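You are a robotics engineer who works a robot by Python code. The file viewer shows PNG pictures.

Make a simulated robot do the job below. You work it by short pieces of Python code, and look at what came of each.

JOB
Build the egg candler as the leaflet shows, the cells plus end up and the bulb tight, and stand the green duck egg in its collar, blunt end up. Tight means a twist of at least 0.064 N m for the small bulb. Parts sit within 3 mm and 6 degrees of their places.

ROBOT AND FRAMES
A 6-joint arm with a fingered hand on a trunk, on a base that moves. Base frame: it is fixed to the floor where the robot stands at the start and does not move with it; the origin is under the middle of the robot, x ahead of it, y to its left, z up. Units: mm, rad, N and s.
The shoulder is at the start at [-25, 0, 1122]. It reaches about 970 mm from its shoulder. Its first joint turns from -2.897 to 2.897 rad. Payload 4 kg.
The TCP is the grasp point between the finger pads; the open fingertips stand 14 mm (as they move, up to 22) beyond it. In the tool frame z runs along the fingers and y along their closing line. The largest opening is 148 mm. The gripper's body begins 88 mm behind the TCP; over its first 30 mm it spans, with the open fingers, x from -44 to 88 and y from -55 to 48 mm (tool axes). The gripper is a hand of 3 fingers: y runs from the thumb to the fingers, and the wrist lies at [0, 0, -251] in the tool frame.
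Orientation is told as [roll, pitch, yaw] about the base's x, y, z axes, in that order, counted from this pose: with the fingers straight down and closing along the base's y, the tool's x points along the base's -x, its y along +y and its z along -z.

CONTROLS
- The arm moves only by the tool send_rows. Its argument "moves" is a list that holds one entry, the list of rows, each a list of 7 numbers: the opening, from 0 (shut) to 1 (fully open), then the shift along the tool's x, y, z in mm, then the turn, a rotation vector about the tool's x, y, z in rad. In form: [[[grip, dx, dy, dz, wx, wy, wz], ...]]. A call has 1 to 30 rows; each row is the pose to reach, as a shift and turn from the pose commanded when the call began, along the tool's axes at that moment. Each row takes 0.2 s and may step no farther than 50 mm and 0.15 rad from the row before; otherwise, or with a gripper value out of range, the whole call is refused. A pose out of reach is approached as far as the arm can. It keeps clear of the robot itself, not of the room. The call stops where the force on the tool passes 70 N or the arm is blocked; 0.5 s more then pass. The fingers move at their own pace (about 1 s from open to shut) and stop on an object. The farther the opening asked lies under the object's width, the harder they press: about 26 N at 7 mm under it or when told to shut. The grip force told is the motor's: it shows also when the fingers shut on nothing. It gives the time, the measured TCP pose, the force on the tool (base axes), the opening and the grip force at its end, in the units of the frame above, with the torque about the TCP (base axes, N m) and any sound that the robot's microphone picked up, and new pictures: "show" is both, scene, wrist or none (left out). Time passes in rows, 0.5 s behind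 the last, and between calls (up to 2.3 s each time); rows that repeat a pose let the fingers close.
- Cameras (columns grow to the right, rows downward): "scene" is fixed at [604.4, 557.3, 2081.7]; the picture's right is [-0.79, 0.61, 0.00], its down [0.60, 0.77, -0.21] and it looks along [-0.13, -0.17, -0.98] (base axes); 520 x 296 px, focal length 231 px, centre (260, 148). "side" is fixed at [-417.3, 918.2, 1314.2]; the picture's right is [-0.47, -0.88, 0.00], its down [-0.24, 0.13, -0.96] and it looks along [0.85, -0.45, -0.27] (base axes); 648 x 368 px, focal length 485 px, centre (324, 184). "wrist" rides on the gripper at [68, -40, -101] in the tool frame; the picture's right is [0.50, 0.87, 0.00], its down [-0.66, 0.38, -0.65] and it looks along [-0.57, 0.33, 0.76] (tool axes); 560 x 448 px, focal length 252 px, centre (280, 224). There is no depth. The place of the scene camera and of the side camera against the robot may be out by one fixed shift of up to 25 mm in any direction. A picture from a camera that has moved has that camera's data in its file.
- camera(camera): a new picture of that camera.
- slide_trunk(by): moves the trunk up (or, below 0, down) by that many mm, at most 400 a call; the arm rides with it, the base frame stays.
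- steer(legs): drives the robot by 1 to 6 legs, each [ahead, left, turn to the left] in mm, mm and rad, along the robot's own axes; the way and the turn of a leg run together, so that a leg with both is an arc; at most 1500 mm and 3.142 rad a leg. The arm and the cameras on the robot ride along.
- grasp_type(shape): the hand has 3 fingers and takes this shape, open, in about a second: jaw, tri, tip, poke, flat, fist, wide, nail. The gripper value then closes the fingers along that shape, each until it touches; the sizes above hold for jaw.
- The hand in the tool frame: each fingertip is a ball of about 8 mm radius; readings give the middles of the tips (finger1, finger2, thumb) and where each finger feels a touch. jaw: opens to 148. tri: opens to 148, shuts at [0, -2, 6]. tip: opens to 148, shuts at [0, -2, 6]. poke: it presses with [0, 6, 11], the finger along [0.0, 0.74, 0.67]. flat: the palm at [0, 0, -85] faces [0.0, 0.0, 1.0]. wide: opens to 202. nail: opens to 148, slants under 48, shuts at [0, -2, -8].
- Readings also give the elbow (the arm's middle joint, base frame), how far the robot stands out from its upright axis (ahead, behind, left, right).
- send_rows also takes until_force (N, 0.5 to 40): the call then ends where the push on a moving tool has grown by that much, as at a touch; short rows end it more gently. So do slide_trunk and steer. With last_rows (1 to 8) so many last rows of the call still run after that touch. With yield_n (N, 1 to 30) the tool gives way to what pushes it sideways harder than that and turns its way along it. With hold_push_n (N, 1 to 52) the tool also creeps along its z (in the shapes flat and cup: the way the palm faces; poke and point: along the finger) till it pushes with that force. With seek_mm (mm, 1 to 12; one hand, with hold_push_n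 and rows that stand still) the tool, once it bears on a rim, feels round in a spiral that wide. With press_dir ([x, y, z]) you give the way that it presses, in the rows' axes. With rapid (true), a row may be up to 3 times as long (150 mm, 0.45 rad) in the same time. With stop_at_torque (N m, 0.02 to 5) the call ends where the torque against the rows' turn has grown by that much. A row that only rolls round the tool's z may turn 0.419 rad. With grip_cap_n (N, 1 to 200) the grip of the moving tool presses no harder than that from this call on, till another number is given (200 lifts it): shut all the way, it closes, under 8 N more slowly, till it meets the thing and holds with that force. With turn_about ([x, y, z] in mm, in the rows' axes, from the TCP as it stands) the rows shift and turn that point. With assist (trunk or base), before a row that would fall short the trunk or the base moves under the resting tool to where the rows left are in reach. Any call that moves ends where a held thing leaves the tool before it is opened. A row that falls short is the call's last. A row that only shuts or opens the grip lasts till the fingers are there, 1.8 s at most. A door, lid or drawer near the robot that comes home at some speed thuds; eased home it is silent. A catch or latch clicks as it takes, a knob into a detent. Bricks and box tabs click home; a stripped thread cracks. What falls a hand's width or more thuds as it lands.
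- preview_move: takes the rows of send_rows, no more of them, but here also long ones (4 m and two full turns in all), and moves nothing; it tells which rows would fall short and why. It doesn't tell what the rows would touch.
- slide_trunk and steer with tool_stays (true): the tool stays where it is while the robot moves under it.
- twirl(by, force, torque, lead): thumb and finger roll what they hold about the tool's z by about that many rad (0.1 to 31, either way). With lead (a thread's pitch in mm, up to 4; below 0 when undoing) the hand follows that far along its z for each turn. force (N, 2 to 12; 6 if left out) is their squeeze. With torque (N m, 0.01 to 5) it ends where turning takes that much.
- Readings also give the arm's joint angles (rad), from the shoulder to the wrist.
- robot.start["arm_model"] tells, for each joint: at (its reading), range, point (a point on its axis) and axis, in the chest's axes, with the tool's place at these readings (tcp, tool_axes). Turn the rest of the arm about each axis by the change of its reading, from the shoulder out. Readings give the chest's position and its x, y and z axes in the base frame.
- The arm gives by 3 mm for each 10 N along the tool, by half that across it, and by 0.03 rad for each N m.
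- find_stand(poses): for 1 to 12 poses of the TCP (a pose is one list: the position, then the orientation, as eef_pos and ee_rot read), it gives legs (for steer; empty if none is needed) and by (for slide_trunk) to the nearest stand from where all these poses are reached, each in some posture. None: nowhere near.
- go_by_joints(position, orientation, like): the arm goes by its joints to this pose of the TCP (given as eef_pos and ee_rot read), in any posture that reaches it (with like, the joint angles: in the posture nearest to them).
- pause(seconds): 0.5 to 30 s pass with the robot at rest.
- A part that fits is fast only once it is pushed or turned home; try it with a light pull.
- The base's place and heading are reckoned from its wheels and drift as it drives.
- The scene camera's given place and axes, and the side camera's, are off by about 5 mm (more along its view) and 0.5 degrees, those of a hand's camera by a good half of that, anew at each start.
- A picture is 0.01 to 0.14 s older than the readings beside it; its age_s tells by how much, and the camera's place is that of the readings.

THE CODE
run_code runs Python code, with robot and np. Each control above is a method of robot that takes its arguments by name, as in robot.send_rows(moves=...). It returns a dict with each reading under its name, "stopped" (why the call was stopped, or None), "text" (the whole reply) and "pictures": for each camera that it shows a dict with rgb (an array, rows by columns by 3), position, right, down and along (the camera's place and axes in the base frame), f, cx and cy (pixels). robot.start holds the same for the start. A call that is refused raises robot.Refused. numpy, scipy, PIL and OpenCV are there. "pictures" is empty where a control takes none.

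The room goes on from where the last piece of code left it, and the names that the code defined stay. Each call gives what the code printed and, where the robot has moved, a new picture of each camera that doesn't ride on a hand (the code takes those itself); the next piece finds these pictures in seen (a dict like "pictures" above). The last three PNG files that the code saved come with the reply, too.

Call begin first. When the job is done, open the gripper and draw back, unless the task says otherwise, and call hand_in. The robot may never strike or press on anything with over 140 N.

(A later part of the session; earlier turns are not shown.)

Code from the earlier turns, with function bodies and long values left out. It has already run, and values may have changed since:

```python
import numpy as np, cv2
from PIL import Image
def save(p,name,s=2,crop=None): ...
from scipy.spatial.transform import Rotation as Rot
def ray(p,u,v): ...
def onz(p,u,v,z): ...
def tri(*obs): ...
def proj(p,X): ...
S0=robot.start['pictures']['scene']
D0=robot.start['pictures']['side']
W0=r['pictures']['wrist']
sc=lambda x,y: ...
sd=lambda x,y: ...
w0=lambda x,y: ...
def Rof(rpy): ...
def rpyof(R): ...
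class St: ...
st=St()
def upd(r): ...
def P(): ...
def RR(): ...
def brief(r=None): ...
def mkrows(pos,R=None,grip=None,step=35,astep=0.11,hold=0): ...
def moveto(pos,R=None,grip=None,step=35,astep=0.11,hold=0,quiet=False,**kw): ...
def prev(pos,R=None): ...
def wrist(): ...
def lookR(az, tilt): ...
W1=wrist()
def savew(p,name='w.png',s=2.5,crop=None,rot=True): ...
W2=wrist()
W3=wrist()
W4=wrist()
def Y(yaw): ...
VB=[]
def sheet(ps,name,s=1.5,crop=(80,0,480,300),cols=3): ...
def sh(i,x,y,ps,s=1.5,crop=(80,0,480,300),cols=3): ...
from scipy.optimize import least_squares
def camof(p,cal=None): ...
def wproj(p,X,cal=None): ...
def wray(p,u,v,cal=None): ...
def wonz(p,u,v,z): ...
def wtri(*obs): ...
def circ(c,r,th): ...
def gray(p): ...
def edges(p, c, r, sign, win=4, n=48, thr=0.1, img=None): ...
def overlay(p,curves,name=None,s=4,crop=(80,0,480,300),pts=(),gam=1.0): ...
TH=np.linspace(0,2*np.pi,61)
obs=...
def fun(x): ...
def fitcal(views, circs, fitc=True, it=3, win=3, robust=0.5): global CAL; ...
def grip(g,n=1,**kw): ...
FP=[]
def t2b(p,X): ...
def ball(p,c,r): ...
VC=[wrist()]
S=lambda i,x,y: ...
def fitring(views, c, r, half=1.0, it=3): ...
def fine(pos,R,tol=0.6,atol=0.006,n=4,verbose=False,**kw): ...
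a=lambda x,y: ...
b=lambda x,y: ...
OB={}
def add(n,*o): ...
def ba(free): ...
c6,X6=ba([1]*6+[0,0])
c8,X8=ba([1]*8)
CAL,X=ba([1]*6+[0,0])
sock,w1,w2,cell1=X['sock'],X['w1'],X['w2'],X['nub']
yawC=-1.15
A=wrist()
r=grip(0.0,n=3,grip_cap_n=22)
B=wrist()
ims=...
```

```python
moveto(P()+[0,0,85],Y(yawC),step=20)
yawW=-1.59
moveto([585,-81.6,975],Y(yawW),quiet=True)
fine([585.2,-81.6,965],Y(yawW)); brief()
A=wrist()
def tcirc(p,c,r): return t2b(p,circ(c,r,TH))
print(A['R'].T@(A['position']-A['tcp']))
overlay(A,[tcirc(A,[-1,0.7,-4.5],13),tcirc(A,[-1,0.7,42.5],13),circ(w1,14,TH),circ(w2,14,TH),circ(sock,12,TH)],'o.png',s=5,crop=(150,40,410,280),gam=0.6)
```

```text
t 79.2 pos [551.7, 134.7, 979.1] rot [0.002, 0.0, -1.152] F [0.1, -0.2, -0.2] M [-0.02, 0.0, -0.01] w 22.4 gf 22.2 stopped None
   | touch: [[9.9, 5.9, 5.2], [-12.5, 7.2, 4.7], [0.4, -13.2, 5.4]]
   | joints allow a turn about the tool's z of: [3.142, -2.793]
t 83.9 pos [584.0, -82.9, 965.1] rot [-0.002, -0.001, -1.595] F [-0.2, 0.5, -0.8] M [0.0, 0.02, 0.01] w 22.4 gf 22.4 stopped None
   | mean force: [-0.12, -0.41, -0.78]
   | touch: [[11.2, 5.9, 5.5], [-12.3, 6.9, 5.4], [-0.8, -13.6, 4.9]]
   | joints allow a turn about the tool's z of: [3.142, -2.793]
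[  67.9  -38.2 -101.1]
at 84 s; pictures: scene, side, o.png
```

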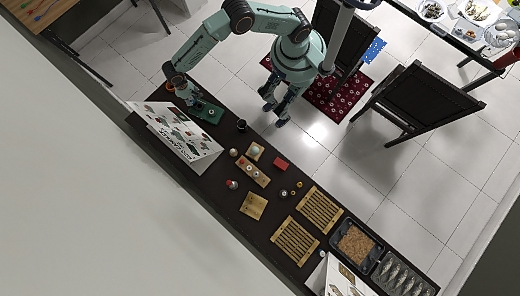

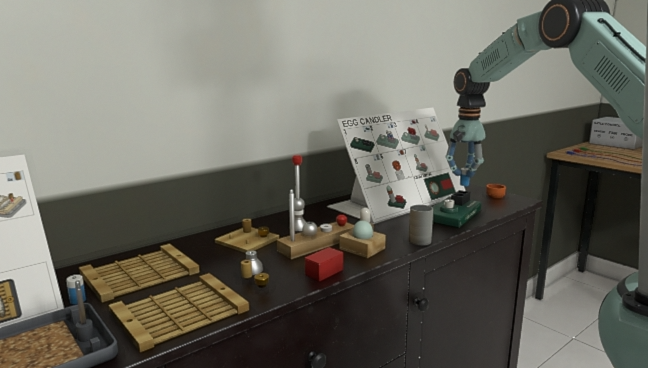

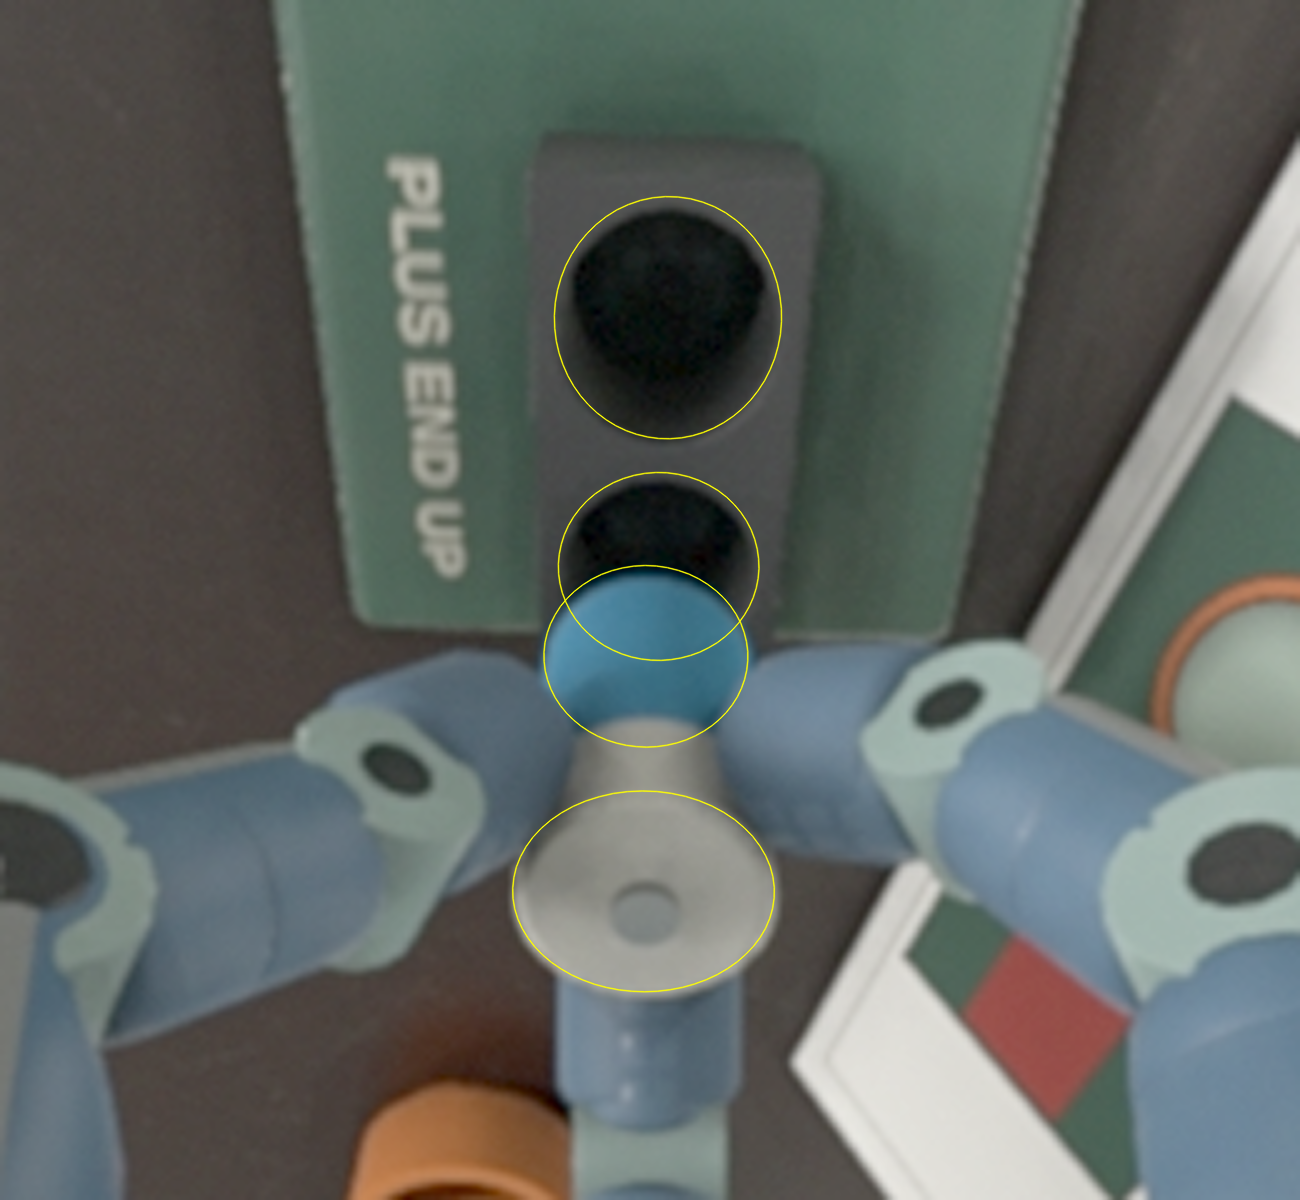

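```python
allp=VB+VC+FP+[W1,W2,W3,W4,A,B]
np.set_printoptions(precision=2)
D=np.array([p['R'].T@(p['position']-p['tcp']) for p in allp]);print(D.mean(0),D.std(0))
D2=np.array([p['R'].T@p['along'] for p in allp]);print(D2.mean(0)*1000,D2.std(0)*1000)
for p in FP: print(p['position'],p['tcp'],p['along']*1000)
for i in range(3):
    r=upd(robot.pause(seconds=0.5));p=wrist();print(r['eef_pos'],r['ee_rot'],p['position'],np.abs(p['rgb'].astype(float)-A['rgb']).mean())
print(A['position'])
```

```text
[  68.55  -39.31 -101.03] [0.82 1.01 0.72]
[-566.42  326.62  756.64] [1.19 1.39 0.64]
[ 535.4   78.9 1150.5] [ 542.2    0.5 1050.3] [  57.6 -654.5 -753.9]
[ 535.4   78.9 1150.5] [ 542.2    0.5 1050.2] [  57.6 -654.5 -753.9]
[ 535.4   78.9 1150.5] [ 542.2    0.5 1050.3] [  57.7 -654.5 -753.9]
[ 535.4   78.9 1150.5] [ 542.2    0.5 1050.2] [  57.6 -654.5 -753.9]
[ 535.4   78.9 1150.5] [ 542.2    0.5 1050.3] [  57.7 -654.5 -753.9]
[584.0, -82.9, 965.1] [-0.002, -0.001, -1.595] [ 547.7  -14.  1066.2] 7.476517325680272
[584.0, -82.9, 965.1] [-0.002, -0.001, -1.595] [ 547.7  -14.  1066.2] 6.567267219387755
[584.0, -82.9, 965.1] [-0.002, -0.001, -1.595] [ 547.7  -14.  1066.2] 6.752275988520408
[ 547.7  -14.  1066.2]
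at 85 s; pictures: scene, side
```

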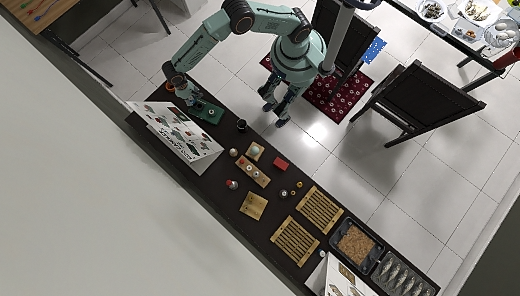

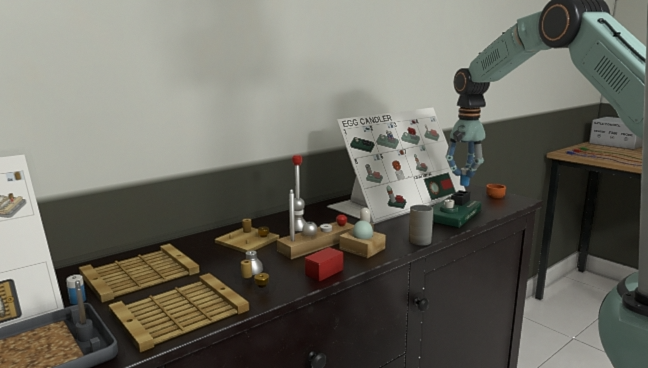

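```python
def axes(p):
    A_=np.stack([p['right'],p['down'],p['along']],1);U,_,Vt=np.linalg.svd(A_);return U@Vt
CT=D.mean(0); CRm=Rot.from_matrix(np.array([p['R'].T@axes(p) for p in allp])).mean().as_matrix()
def fuse(p):
    if p.get('fused'): return p
    R2=axes(p)@CRm.T
    R=Rot.from_matrix(np.array([p['R'],R2])).mean().as_matrix()
    t=0.5*(p['tcp']+p['position']-R@CT)
    p['tcp'],p['R']=t,R; p['position']=t+R@CT; M=R@CRm; p['right'],p['down'],p['along']=M.T; p['fused']=True
    return p
def wrist():
    p=robot.camera(camera='wrist')['pictures']['wrist']; p['tcp']=P(); p['R']=RR(); return fuse(p)
W0['tcp']=np.array(robot.start['eef_pos']);W0['R']=Rof(robot.start['ee_rot'])
for n in OB:
    for p,u,v in OB[n]: fuse(p)
for p in allp: fuse(p)
add('w1',(A,150+668/5,40+322/5))
CAL,X=ba([1]*6+[0,0]);print(X)
sock,w1,w2=X['sock'],X['w1'],X['w2']
def rel(d=(0,0,0),w=(0,0,0),n=1,hold=1,grip=None,quiet=False,**kw):
    # open-loop relative move, given in base axes
    if grip is not None: st.grip=grip
    Rc=RR(); d=Rc.T@np.array(d,float); w=Rc.T@np.array(w,float)
    rows=[[float(x) for x in [st.grip,*(d*i/n),*(w*i/n)]] for i in range(1,n+1)]
    r=upd(robot.send_rows(moves=[rows+[rows[-1]]*hold],**kw))
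    if not quiet or r['stopped']: brief(r)
    return r
print(A['tcp'],rpyof(A['R'])*1000)
# held cell in tool frame
def intool(p,u,v,zt):
    o,d=wray(p,u,v);o=p['R'].T@(o-p['tcp']);d=p['R'].T@d;return o+d*(zt-o[2])/d[2]
for zt in(-4,-5,-6,-7): print(intool(A,150+645/5,40+913/5,zt))
print([intool(A,150+u/5,40+v/5,42.5) for u,v in[(645,572),(543,665),(750,665)]])
```

```text
cal [ 0.4  -1.48 -0.87 -2.78 -2.72  3.38 -0.    0.  ] rms 0.7194685704581208
{'sock': array([537.64,  13.68, 901.23]), 'w1': array([570.74, -52.61, 900.06]), 'w2': array([585.22, -81.58, 900.67]), 'nub': array([551.82, 137.03, 896.87]), 'leaf': array([601.74, 215.76, 855.99]), 'leafR': array([ 686.69, -196.38,  854.93]), 'b1': array([427.62, 347.94, 882.43]), 'b2': array([502.1 , 378.03, 883.04]), 'b3': array([529.7 , 311.78, 882.91]), 'wash': array([557.32, 384.27, 889.58])}
[584.53 -83.27 965.14] [   -2.69    -1.73 -1595.01]
[-2.21  0.98 -4.  ]
[-1.47  0.55 -5.  ]
[-0.72  0.13 -6.  ]
[ 0.03 -0.29 -7.  ]
[array([10.39, -6.34, 42.5 ]), array([ -7.13, -11.39,  42.5 ]), array([ 5.99, 11.6 , 42.5 ])]
at 85 s; pictures: none, as the robot has not moved
```

```python
np.set_printoptions(precision=1)
rel([0.4,2.4,-19],w=[0.002,0.001,0],n=2,hold=2)
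A=wrist(); print(A['tcp'],rpyof(A['R'])*1000)
overlay(A,[tcirc(A,[-.9,0.3,-4.5],13.2),tcirc(A,[-.9,0.3,42.5],13.2),circ(w1,14,TH),circ(w2,14,TH)],'o.png',s=6,crop=(180,60,380,260),gam=0.6);
```

```text
t 86.3 pos [587.3, -83.1, 947.9] rot [-0.002, -0.001, -1.595] F [-0.5, 0.4, -1.1] M [0.0, -0.03, 0.0] w 22.4 gf 22.2 stopped None
   | mean force: [0.36, 0.44, -0.7]
   | touch: [[11.6, 5.6, 5.2], [-12.2, 6.5, 4.7], [0.1, -13.2, 4.7]]
   | joints allow a turn about the tool's z of: [3.142, -2.793]
[586.8 -82.5 947.1] [   -1.7    -1.  -1594.6]
at 86 s; pictures: scene, side, o.png
```

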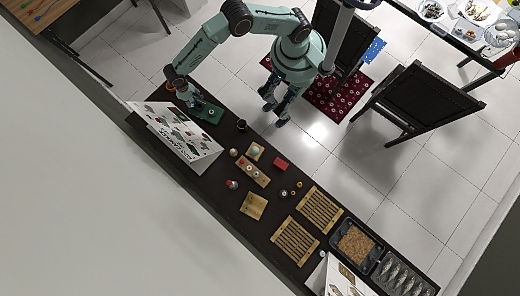

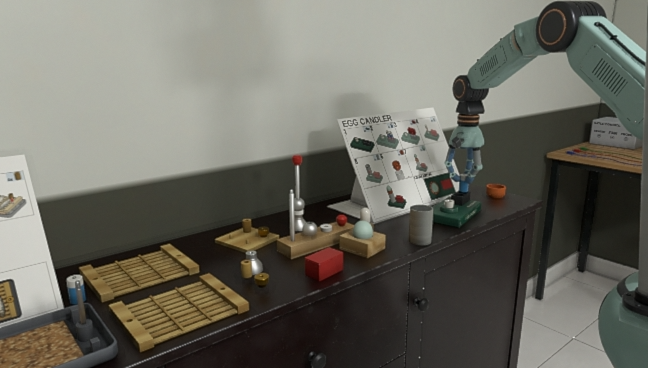

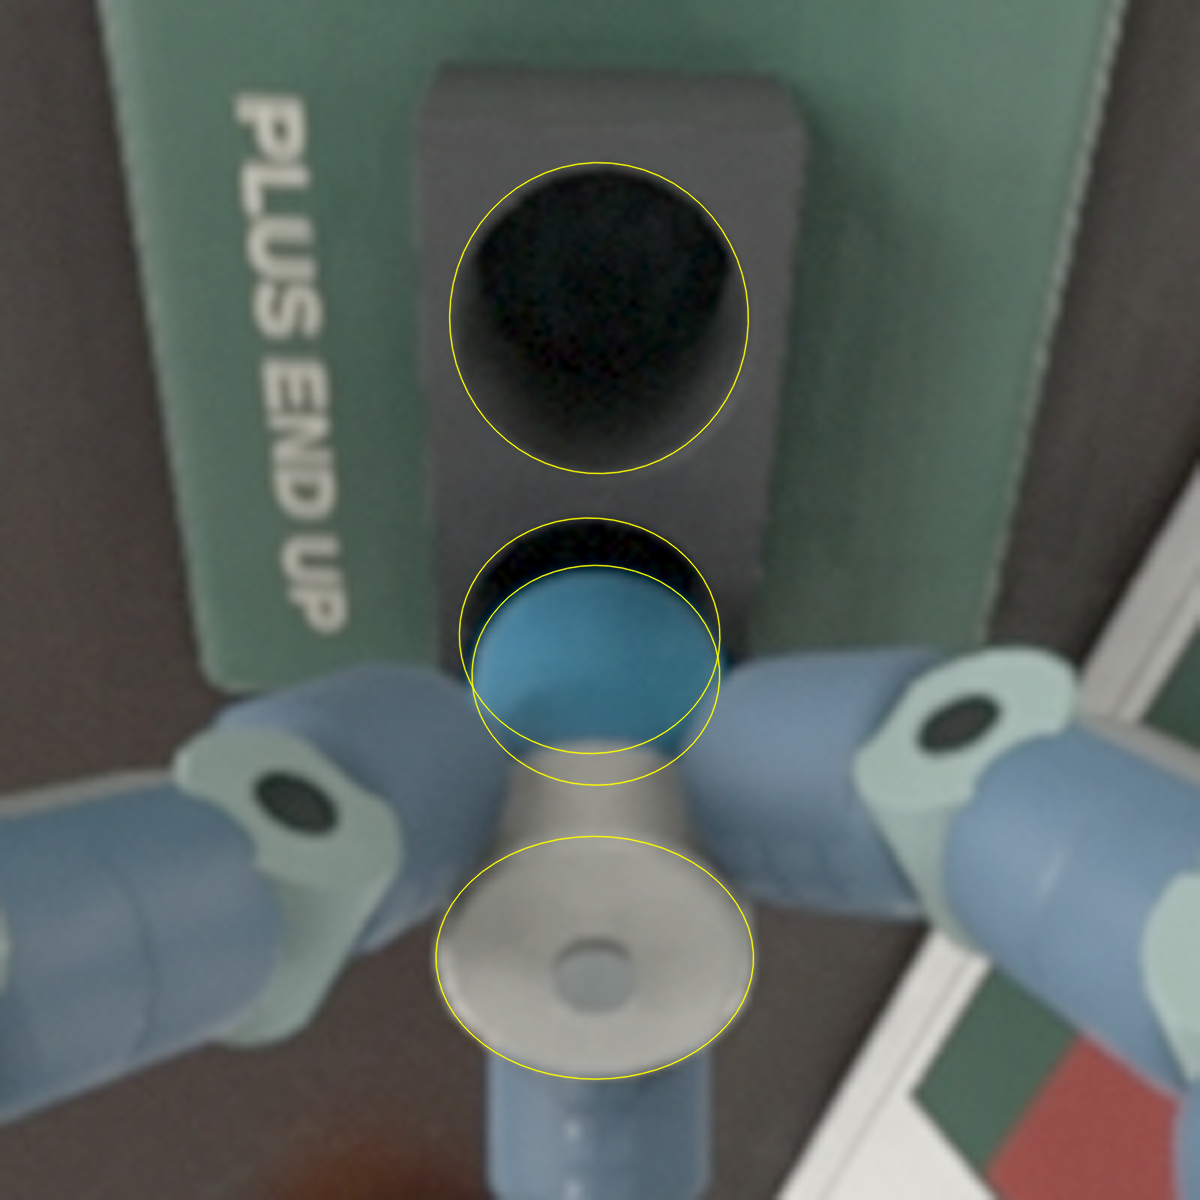

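```python
def servo(pos,R,tol=0.7,atol=0.008,n=6,gain=0.8,ztol=1.5,verbose=True):
    pos=np.array(pos,float)
    for i in range(n+1):
        p=wrist(); e=pos-p['tcp']; a=Rot.from_matrix(R@p['R'].T).as_rotvec()
        if verbose: print('  err',-e,-a*1000)
        if (np.hypot(*e[:2])<tol and abs(e[2])<ztol and np.linalg.norm(a)<atol) or i==n: break
        g=gain if np.linalg.norm(e)<4 else 1
        r=rel(e*g,w=a if np.linalg.norm(a)>atol*0.6 else (0,0,0),n=max(1,int(np.linalg.norm(e)/15)+1,int(np.linalg.norm(a)/0.1)+1),hold=2,quiet=True)
        if r['stopped']: p=wrist(); break
    return p
A=servo([584.9,-80.7,946.5],Y(-1.595))
overlay(A,[tcirc(A,[-.9,0.3,42.5],13.2),circ(w1,14,TH),circ(w2,14,TH)],'o.png',s=6,crop=(180,60,380,260),gam=0.6);
```

```text
err [ 1.9 -1.8  0.6] [-1.   1.8  0.4]
  err [ 0.7 -0.4 -0.9] [-1.8  3.  -0.1]
  err [0.8 0.8 0. ] [-1.4  2.6  0.2]
  err [-1.8 -0.4  0.1] [-1.7  2.3  0. ]
  err [ 0.8  0.1 -1.1] [-1.3  2.   0.3]
  err [-0.6  0.7  1.4] [-1.5  1.5  0.5]
  err [ 0.4 -1.  -0.7] [-0.9  2.   0.1]
at 91 s; pictures: scene, side, o.png
```

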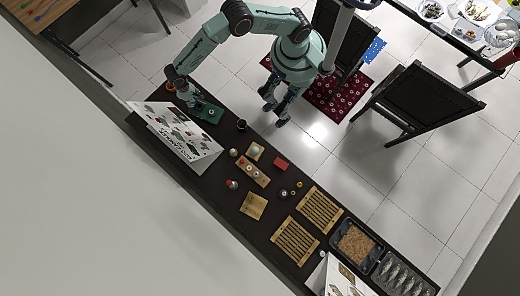

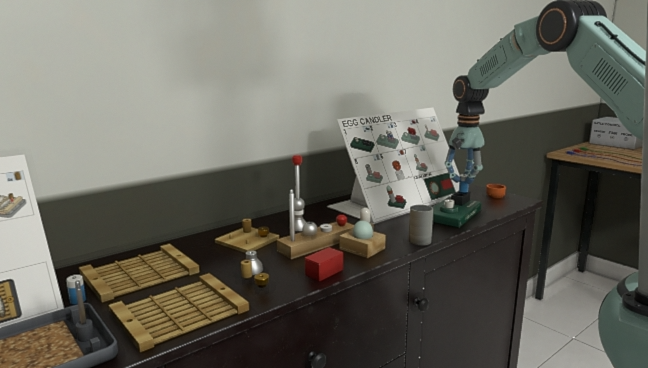

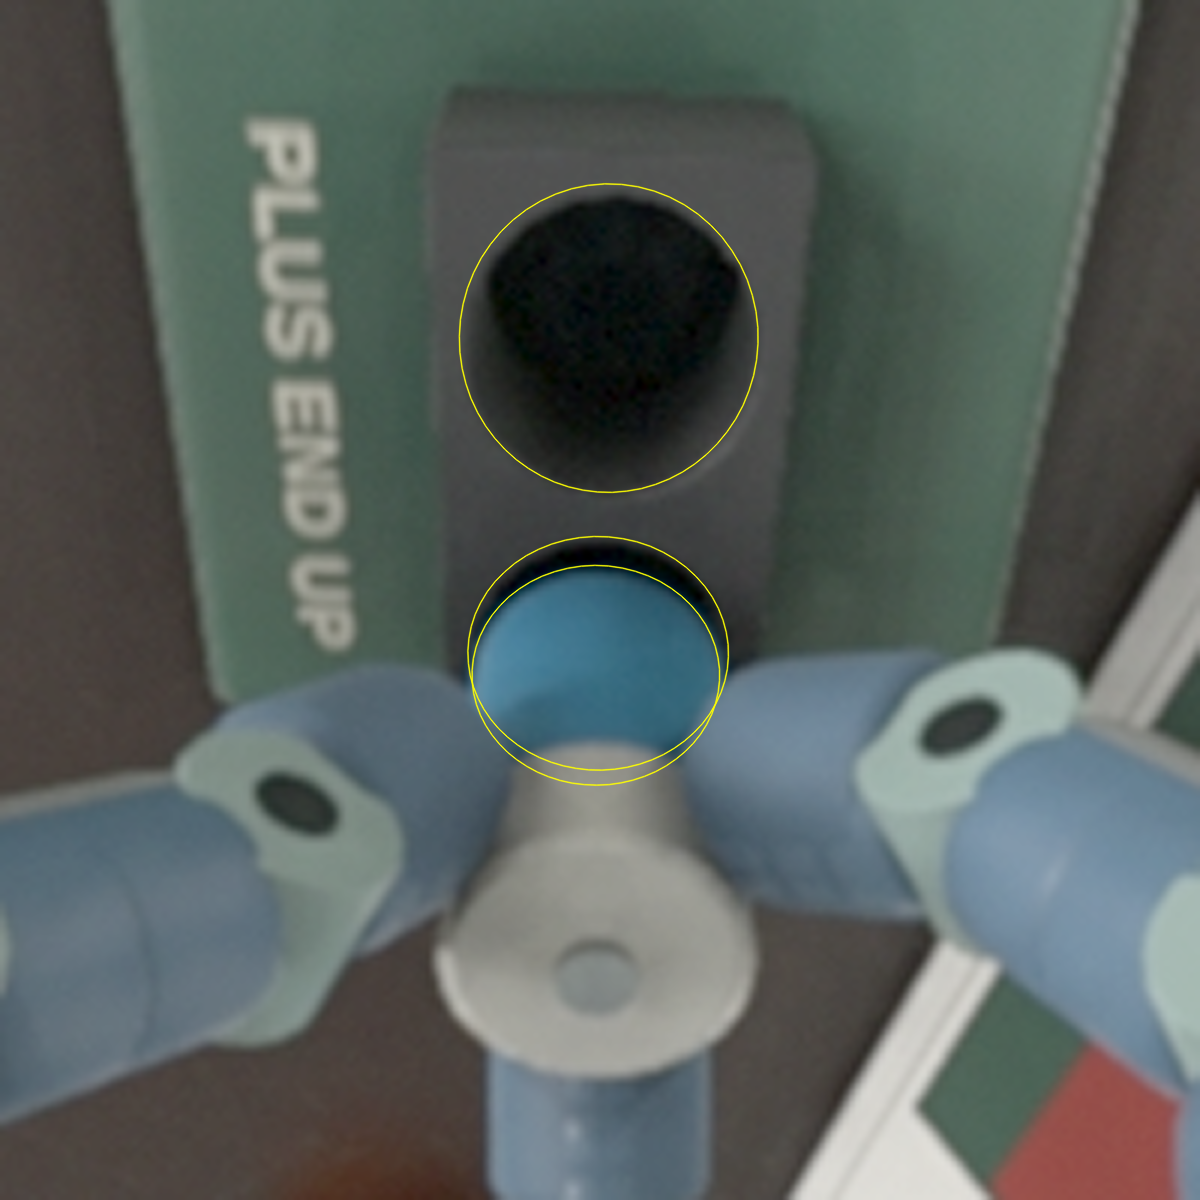

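```python
r=rel([0,0,-12],n=8,hold=2,until_force=3)
A=wrist();print(A['tcp'])
overlay(A,[circ(w1,14,TH),circ(w2,14,TH)],'o.png',s=5,crop=(180,60,380,260),gam=0.6);
```

```text
t 92.9 pos [583.9, -79.7, 935.8] rot [-0.002, -0.001, -1.595] F [-1.0, 0.6, 0.2] M [0.0, -0.01, 0.0] w 22.4 gf 21.8 stopped None
   | mean force: [-0.09, 0.56, -0.83]
   | touch: [[10.1, 6.1, 5.1], [-12.6, 6.1, 5.2], [0.6, -12.3, 4.7]]
   | joints allow a turn about the tool's z of: [3.142, -2.793]
[584.1 -80.5 935.1]
at 93 s; pictures: scene, side, o.png
```

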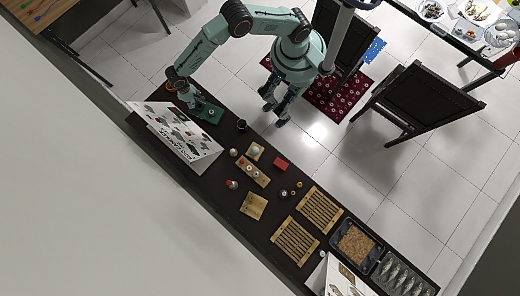

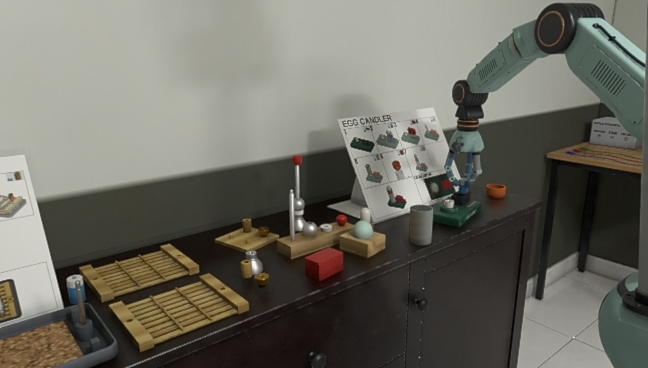

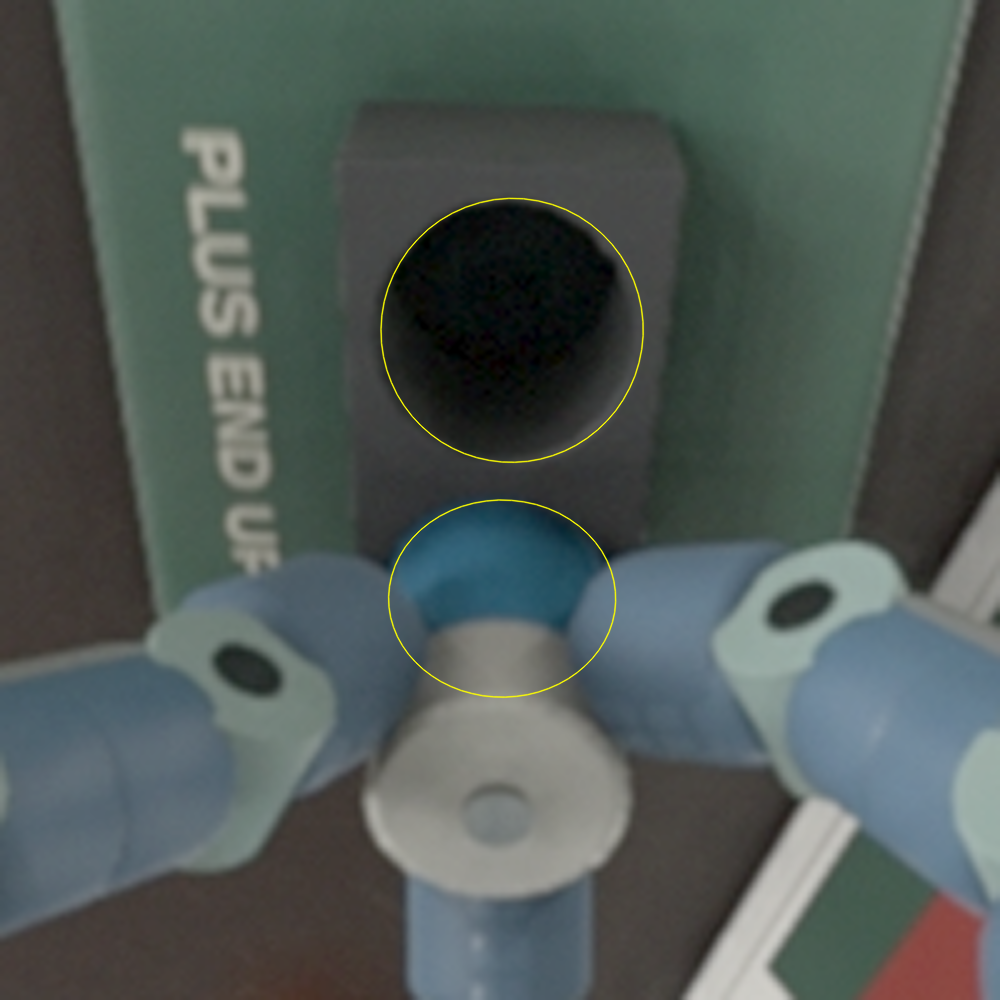

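```python
r=rel([0.3,0,-24],n=14,hold=2,until_force=4)
A=wrist();print(A['tcp'])
overlay(A,[circ(w1,14,TH)],'o.png',s=4,crop=(150,60,410,300),gam=0.6);
```

```text
t 95.8 pos [584.5, -80.5, 918.4] rot [-0.002, -0.001, -1.595] F [0.6, -0.7, 0.8] M [0.06, -0.01, 0.01] w 22.6 gf 22.0 stopped stopped in row 12: the force on the tool changed by as much as was asked; the commanded pose now lies on the row's line, as far along as the tool got
   | touch: [[10.6, 5.1, 5.5], [-11.4, 7.2, 5.6], [0.2, -11.5, 5.4]]
   | joints allow a turn about the tool's z of: [3.142, -2.793]
   | stopped in row 12: the force on the tool changed by as much as was asked; the commanded pose now lies on the row's line, as far along as the tool got
[584.3 -79.8 918.5]
at 96 s; pictures: scene, side, o.png
```

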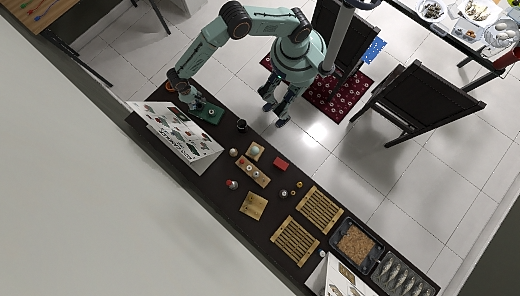

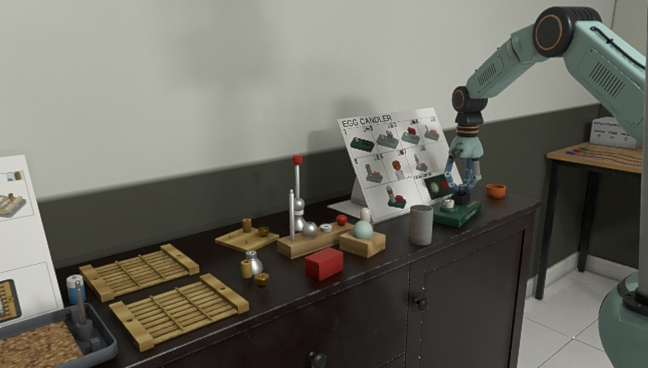

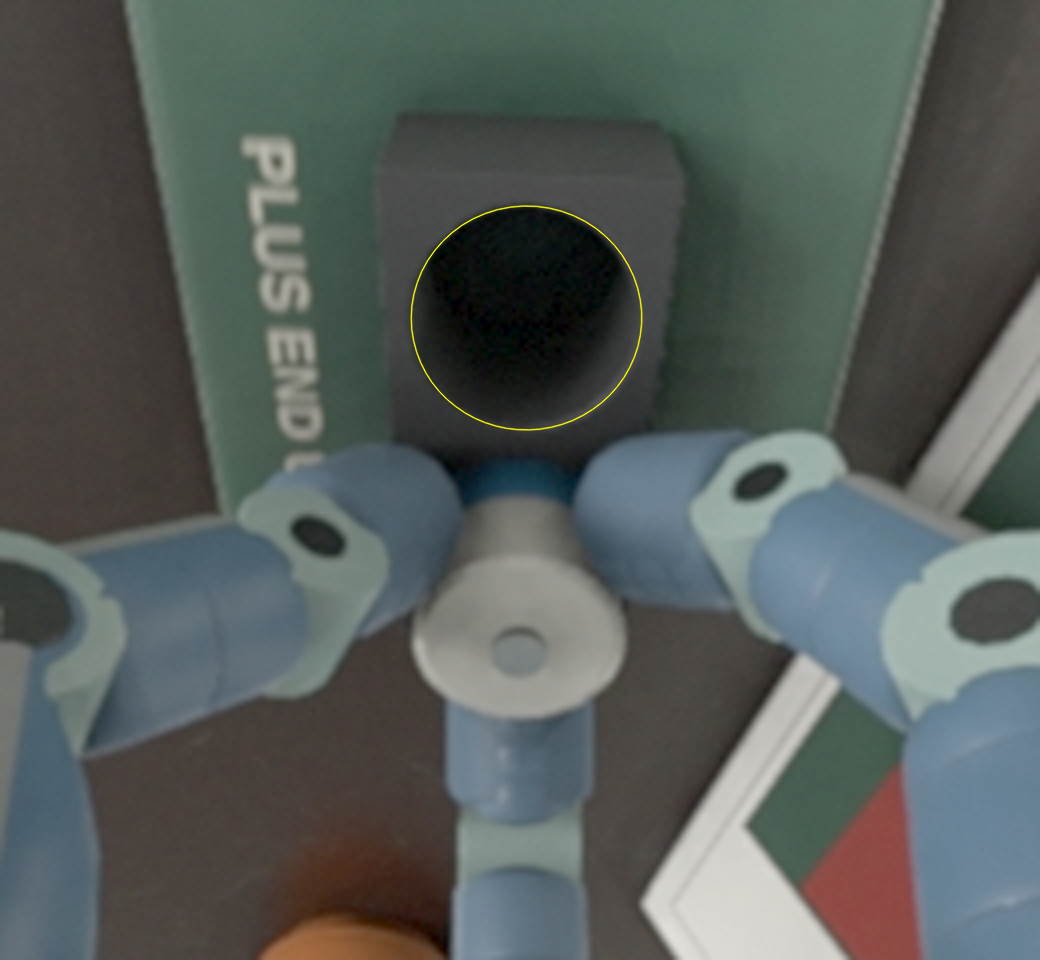

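```python
r=rel(n=8,hold=0,hold_push_n=10)
rel([0,0,2.5],hold=1)
grip(0.3,n=2); brief()
moveto(P()+[0,0,50],None,step=15,hold=2)
A=wrist()
overlay(A,[circ(w1,14,TH),circ(np.r_[w2[:2],922.5],13.2,TH)],'o.png',s=4,crop=(150,40,410,280),gam=0.6);
```

```text
t 97.6 pos [584.4, -79.2, 917.5] rot [0.001, -0.001, -1.597] F [0.3, 0.4, 9.3] M [0.04, -0.04, 0.0] w 23.0 gf 21.9 stopped None
   | mean force: [-0.32, -0.05, 7.74]
   | touch: [[10.7, 6.9, 3.8], [-11.8, 7.4, 4.7], [-0.2, -11.1, 4.8]]
   | joints allow a turn about the tool's z of: [3.142, -2.793]
t 98.1 pos [584.4, -79.2, 917.7] rot [-0.001, -0.001, -1.597] F [-1.0, 0.9, 4.4] M [0.07, -0.02, 0.0] w 23.0 gf 22.2 stopped None
   | touch: [[11.3, 7.9, 4.8], [-12.0, 7.1, 4.5], [0.7, -11.3, 5.2]]
   | joints allow a turn about the tool's z of: [3.142, -2.793]
t 99.7 pos [584.4, -79.2, 917.7] rot [-0.001, -0.002, -1.595] F [0.3, 0.4, -0.4] M [0.05, 0.01, 0.0] w 47.0 gf 0.0 stopped None
   | mean force: [0.07, 0.19, 0.7]
   | joints allow a turn about the tool's z of: [3.142, -2.793]
t 101.0 pos [585.7, -80.0, 966.3] rot [-0.001, -0.002, -1.595] F [-0.1, 0.6, 0.2] M [-0.01, 0.0, 0.0] w 47.0 gf 0.1 stopped None
   | mean force: [0.55, 0.28, 0.04]
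   | joints allow a turn about the tool's z of: [3.142, -2.793]
at 101 s; pictures: scene, side, o.png
```

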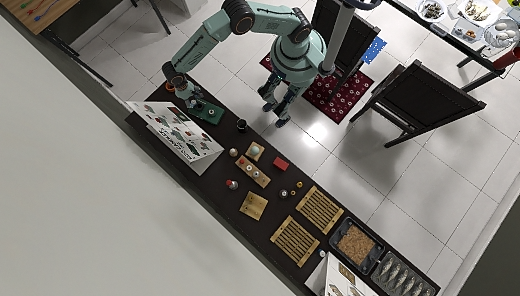

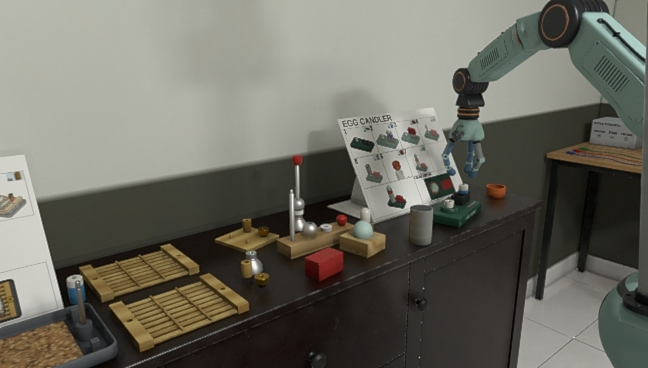

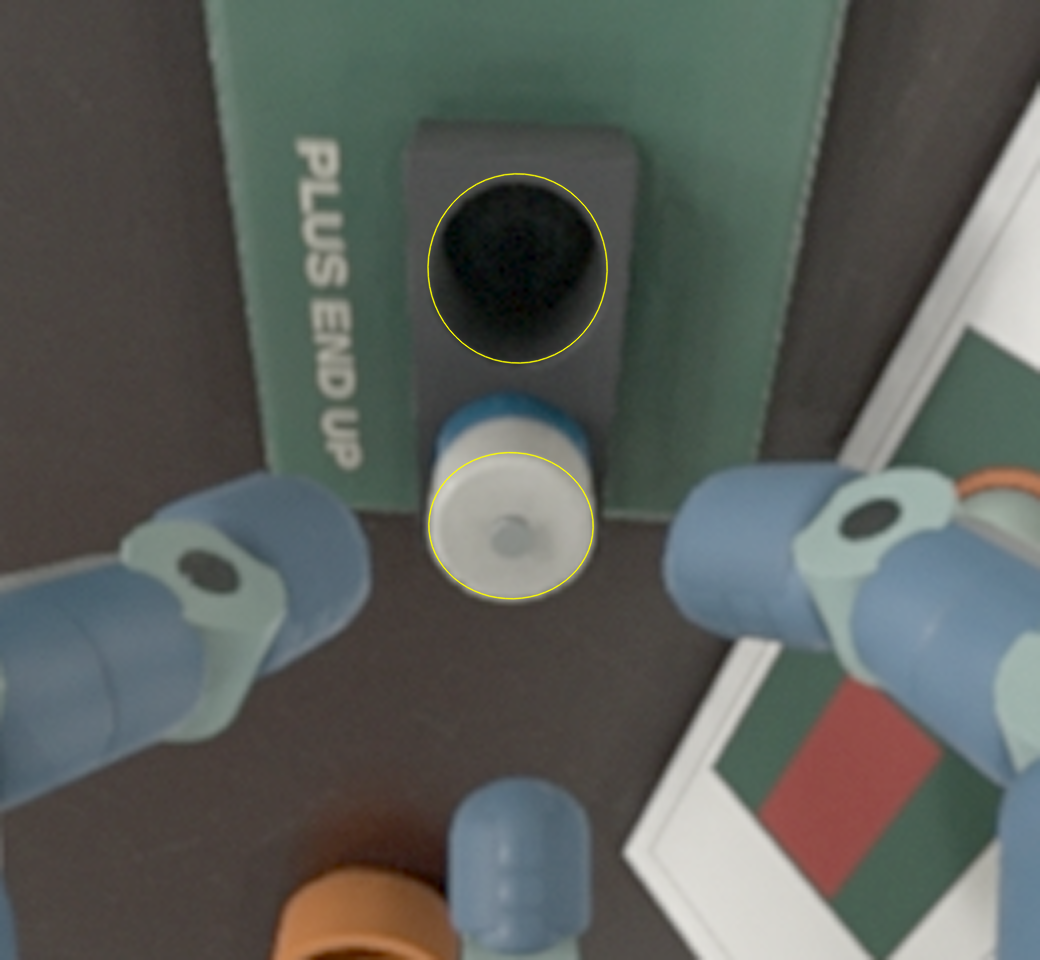

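```python
moveto([560,-60,1060],Y(-1.595),quiet=True)
moveto([400,100,1180],Y(-1.0),hold=1)
print(st.r['stands out'])
print(robot.find_stand(poses=[[525,941,890,0,0,-1.0],[525,941,1050,0,0,-1.0]])['text'])
sc_=robot.camera(camera='scene')['pictures']['scene']
im=cv2.resize(np.ascontiguousarray(sc_['rgb']),None,fx=3.4,fy=3.4,interpolation=cv2.INTER_CUBIC)
for x in range(-1000,601,200):
    for y in range(-200,1401,200):
        q=proj(sc_,[x,y,0])*3.4
        cv2.circle(im,(int(q[0]),int(q[1])),3,(255,0,0),-1); cv2.putText(im,f'{x//100},{y//100}',(int(q[0])+4,int(q[1])),0,0.4,(0,120,255),1)
Image.fromarray(im).save('o.png')
```

```text
t 104.2 pos [399.7, 97.1, 1179.6] rot [-0.003, 0.002, -0.998] F [0.2, 0.7, 0.5] M [0.0, 0.02, 0.0] w 46.8 gf 0.2 stopped None
   | joints allow a turn about the tool's z of: [3.316, -2.618]
[466.0, 280.0, 340.0, 260.0]
legs: [[0.0, 825.0, 0.0]]
by: 0.0
at 104 s; pictures: scene, side, o.png
```

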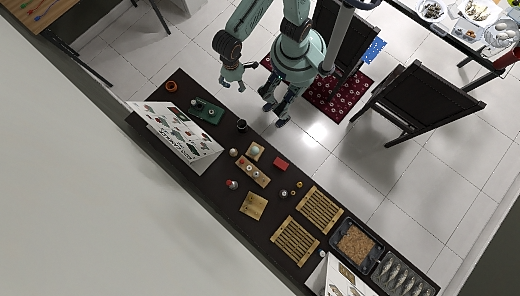

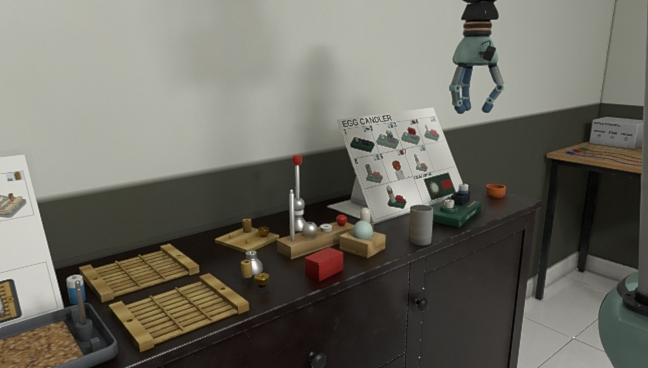

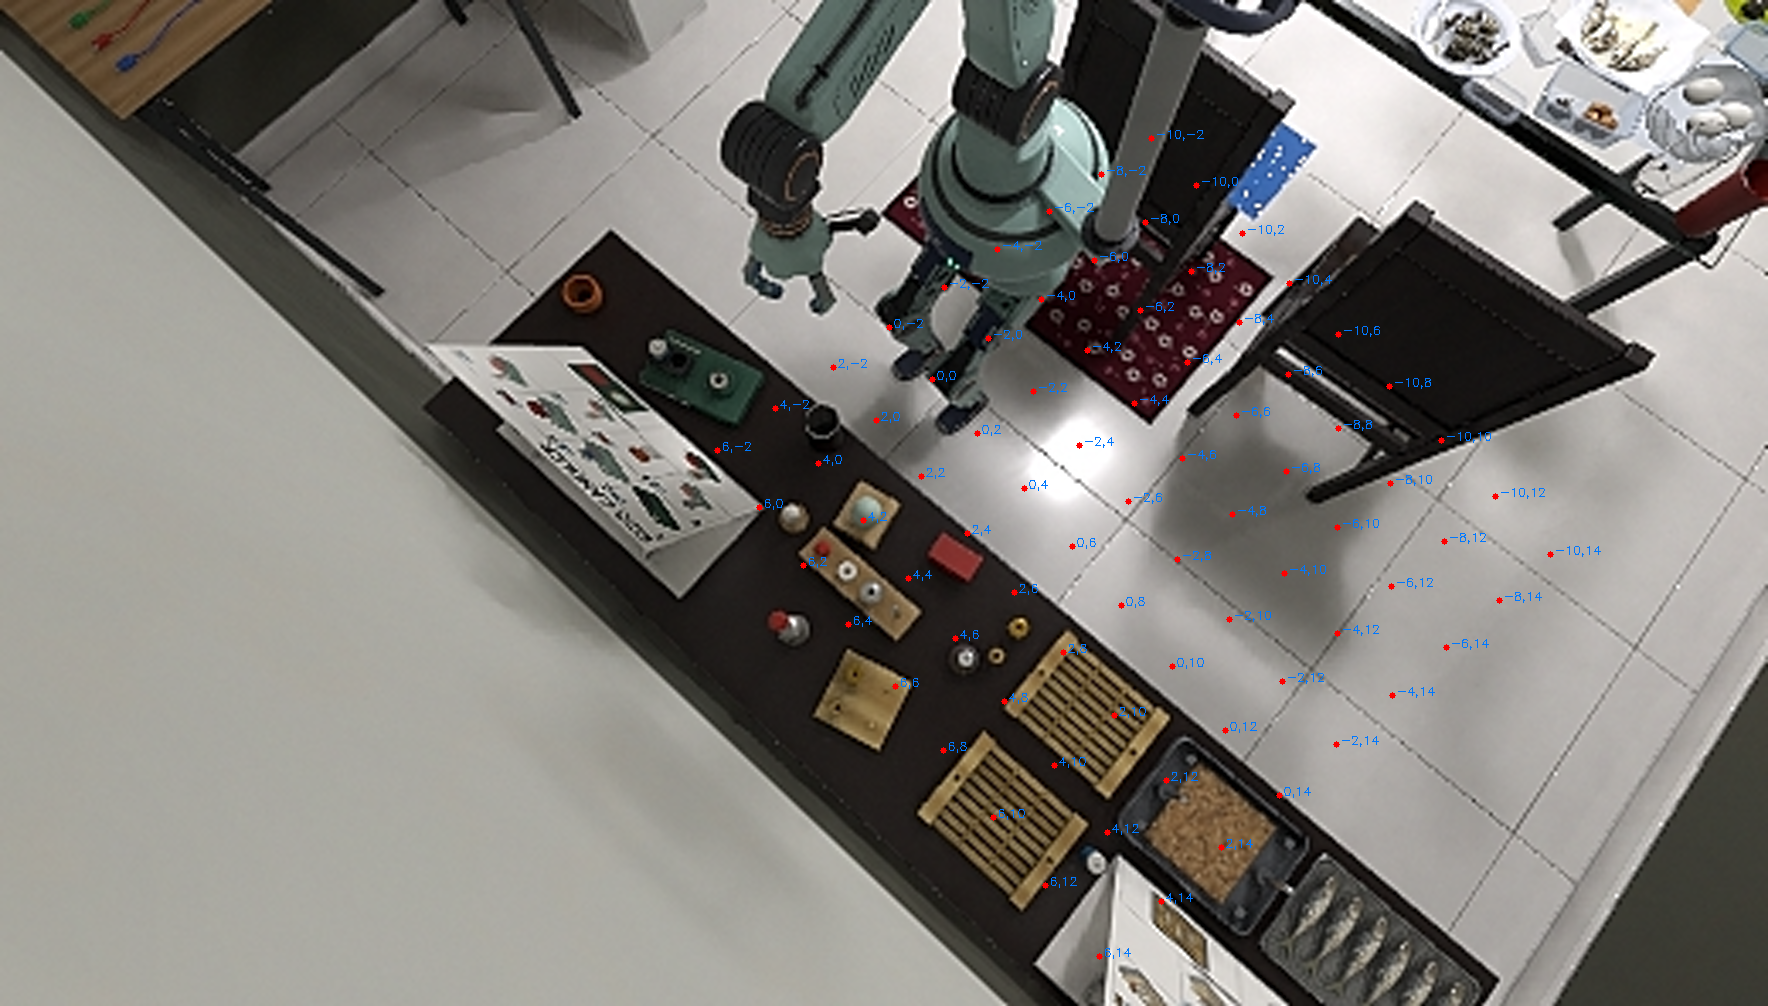

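```python
for z in (850,950,1050): print(onz(sc_,1415/3.4,210/3.4,z),onz(sc_,1645/3.4,355/3.4,z))
r=upd(robot.steer(legs=[[-10,600,0]])); print(r['text'])
```

```text
[-615.4  497.1  850. ] [-723.9  922.9  850. ]
[-516.4  501.9  950. ] [-616.1  893.2  950. ]
[-417.4  506.8 1050. ] [-508.2  863.5 1050. ]
time_s: 110.0
eef_pos: [378.0, 702.6, 1178.8]
ee_rot: [-0.004, 0.004, -0.981]
wrist_force: [-0.4, 0.1, 0.2]
moment: [0.0, -0.03, 0.0]
width: 46.8
gripper_force: 0.2
shape: jaw
fingertips: [[26.8, 15.8, 6.7], [-28.1, 14.6, 4.2], [0.5, -29.6, 4.6]]
joint angles: [-0.251, 0.019, 0.0, 1.695, -0.033, 1.3, -0.314]
elbow: [51.4, 611.2, 1482.9]
trunk travel left (down, up): [-272.0, 45.0]
robot x, y, heading: [-22.8, 598.4, 0.018]
stands out: [466.0, 280.0, 340.0, 260.0]
chest position: [-74.8, 596.2, 1126.1]
chest axes: [[0.9906, 0.0178, -0.1353], [-0.0179, 0.9998, 0.0002], [0.1353, 0.0022, 0.9908]]
at 110 s; pictures: scene, side
```

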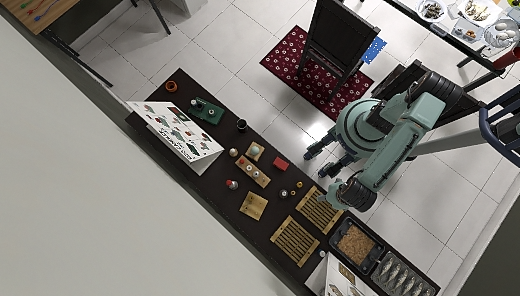

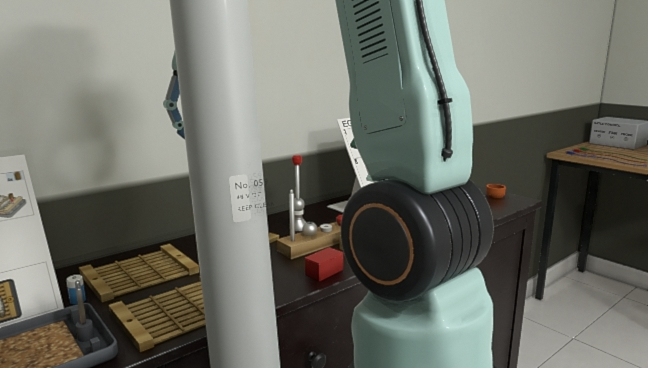

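```python
s2=lambda x,y:(S0,260+x/6,160+y/6); d2=lambda x,y:(D0,x/4,130+y/4)
print('leaf2 bottom',tri(s2(413,550),d2(255,712)),'top',tri(s2(400,785),d2(97,100)),'rod',tri(s2(527,449),d2(311,607)),'cell',tri(s2(374,563),d2(298,590)))
moveto([480,860,1080],Y(-0.3),grip=1.0,hold=2); V2=[wrist()]
moveto([490,890,1040],Y(0.7),hold=2); V2.append(wrist())
moveto([480,880,1040],Y(-1.2),hold=2); V2.append(wrist())
sheet(V2,'sheet.png',s=1.5,crop=(80,0,480,400))
```

```text
leaf2 bottom (array([492.7, 965.7, 861.2]), [1.8, 1.8]) top (array([ 613.8,  986.6, 1119.4]), [6.9, 6.9]) rod (array([384. , 934.4, 954.9]), [0.8, 0.8]) cell (array([527.2, 941.6, 900.6]), [1.1, 1.1])
t 112.2 pos [485.3, 860.7, 1081.3] rot [0.0, 0.0, -0.298] F [-0.4, 0.5, 0.8] M [0.04, -0.02, -0.01] w 147.6 gf 0.0 stopped None
   | mean force: [0.45, 0.15, -0.21]
   | joints allow a turn about the tool's z of: [3.665, -2.094]
t 114.6 pos [486.3, 889.6, 1038.6] rot [0.002, -0.004, 0.697] F [0.2, 0.0, -0.2] M [-0.01, 0.02, 0.03] w 147.6 gf 0.0 stopped None
   | mean force: [0.03, -0.13, -0.1]
   | joints allow a turn about the tool's z of: [4.712, -1.222]
t 118.7 pos [480.7, 879.9, 1039.4] rot [-0.001, -0.006, -1.202] F [0.0, 0.1, -0.4] M [-0.03, 0.02, 0.01] w 147.6 gf 0.0 stopped None
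   | mean force: [0.19, 0.08, 0.19]
   | joints allow a turn about the tool's z of: [2.793, -3.142]
at 119 s; pictures: scene, side, sheet.png
```

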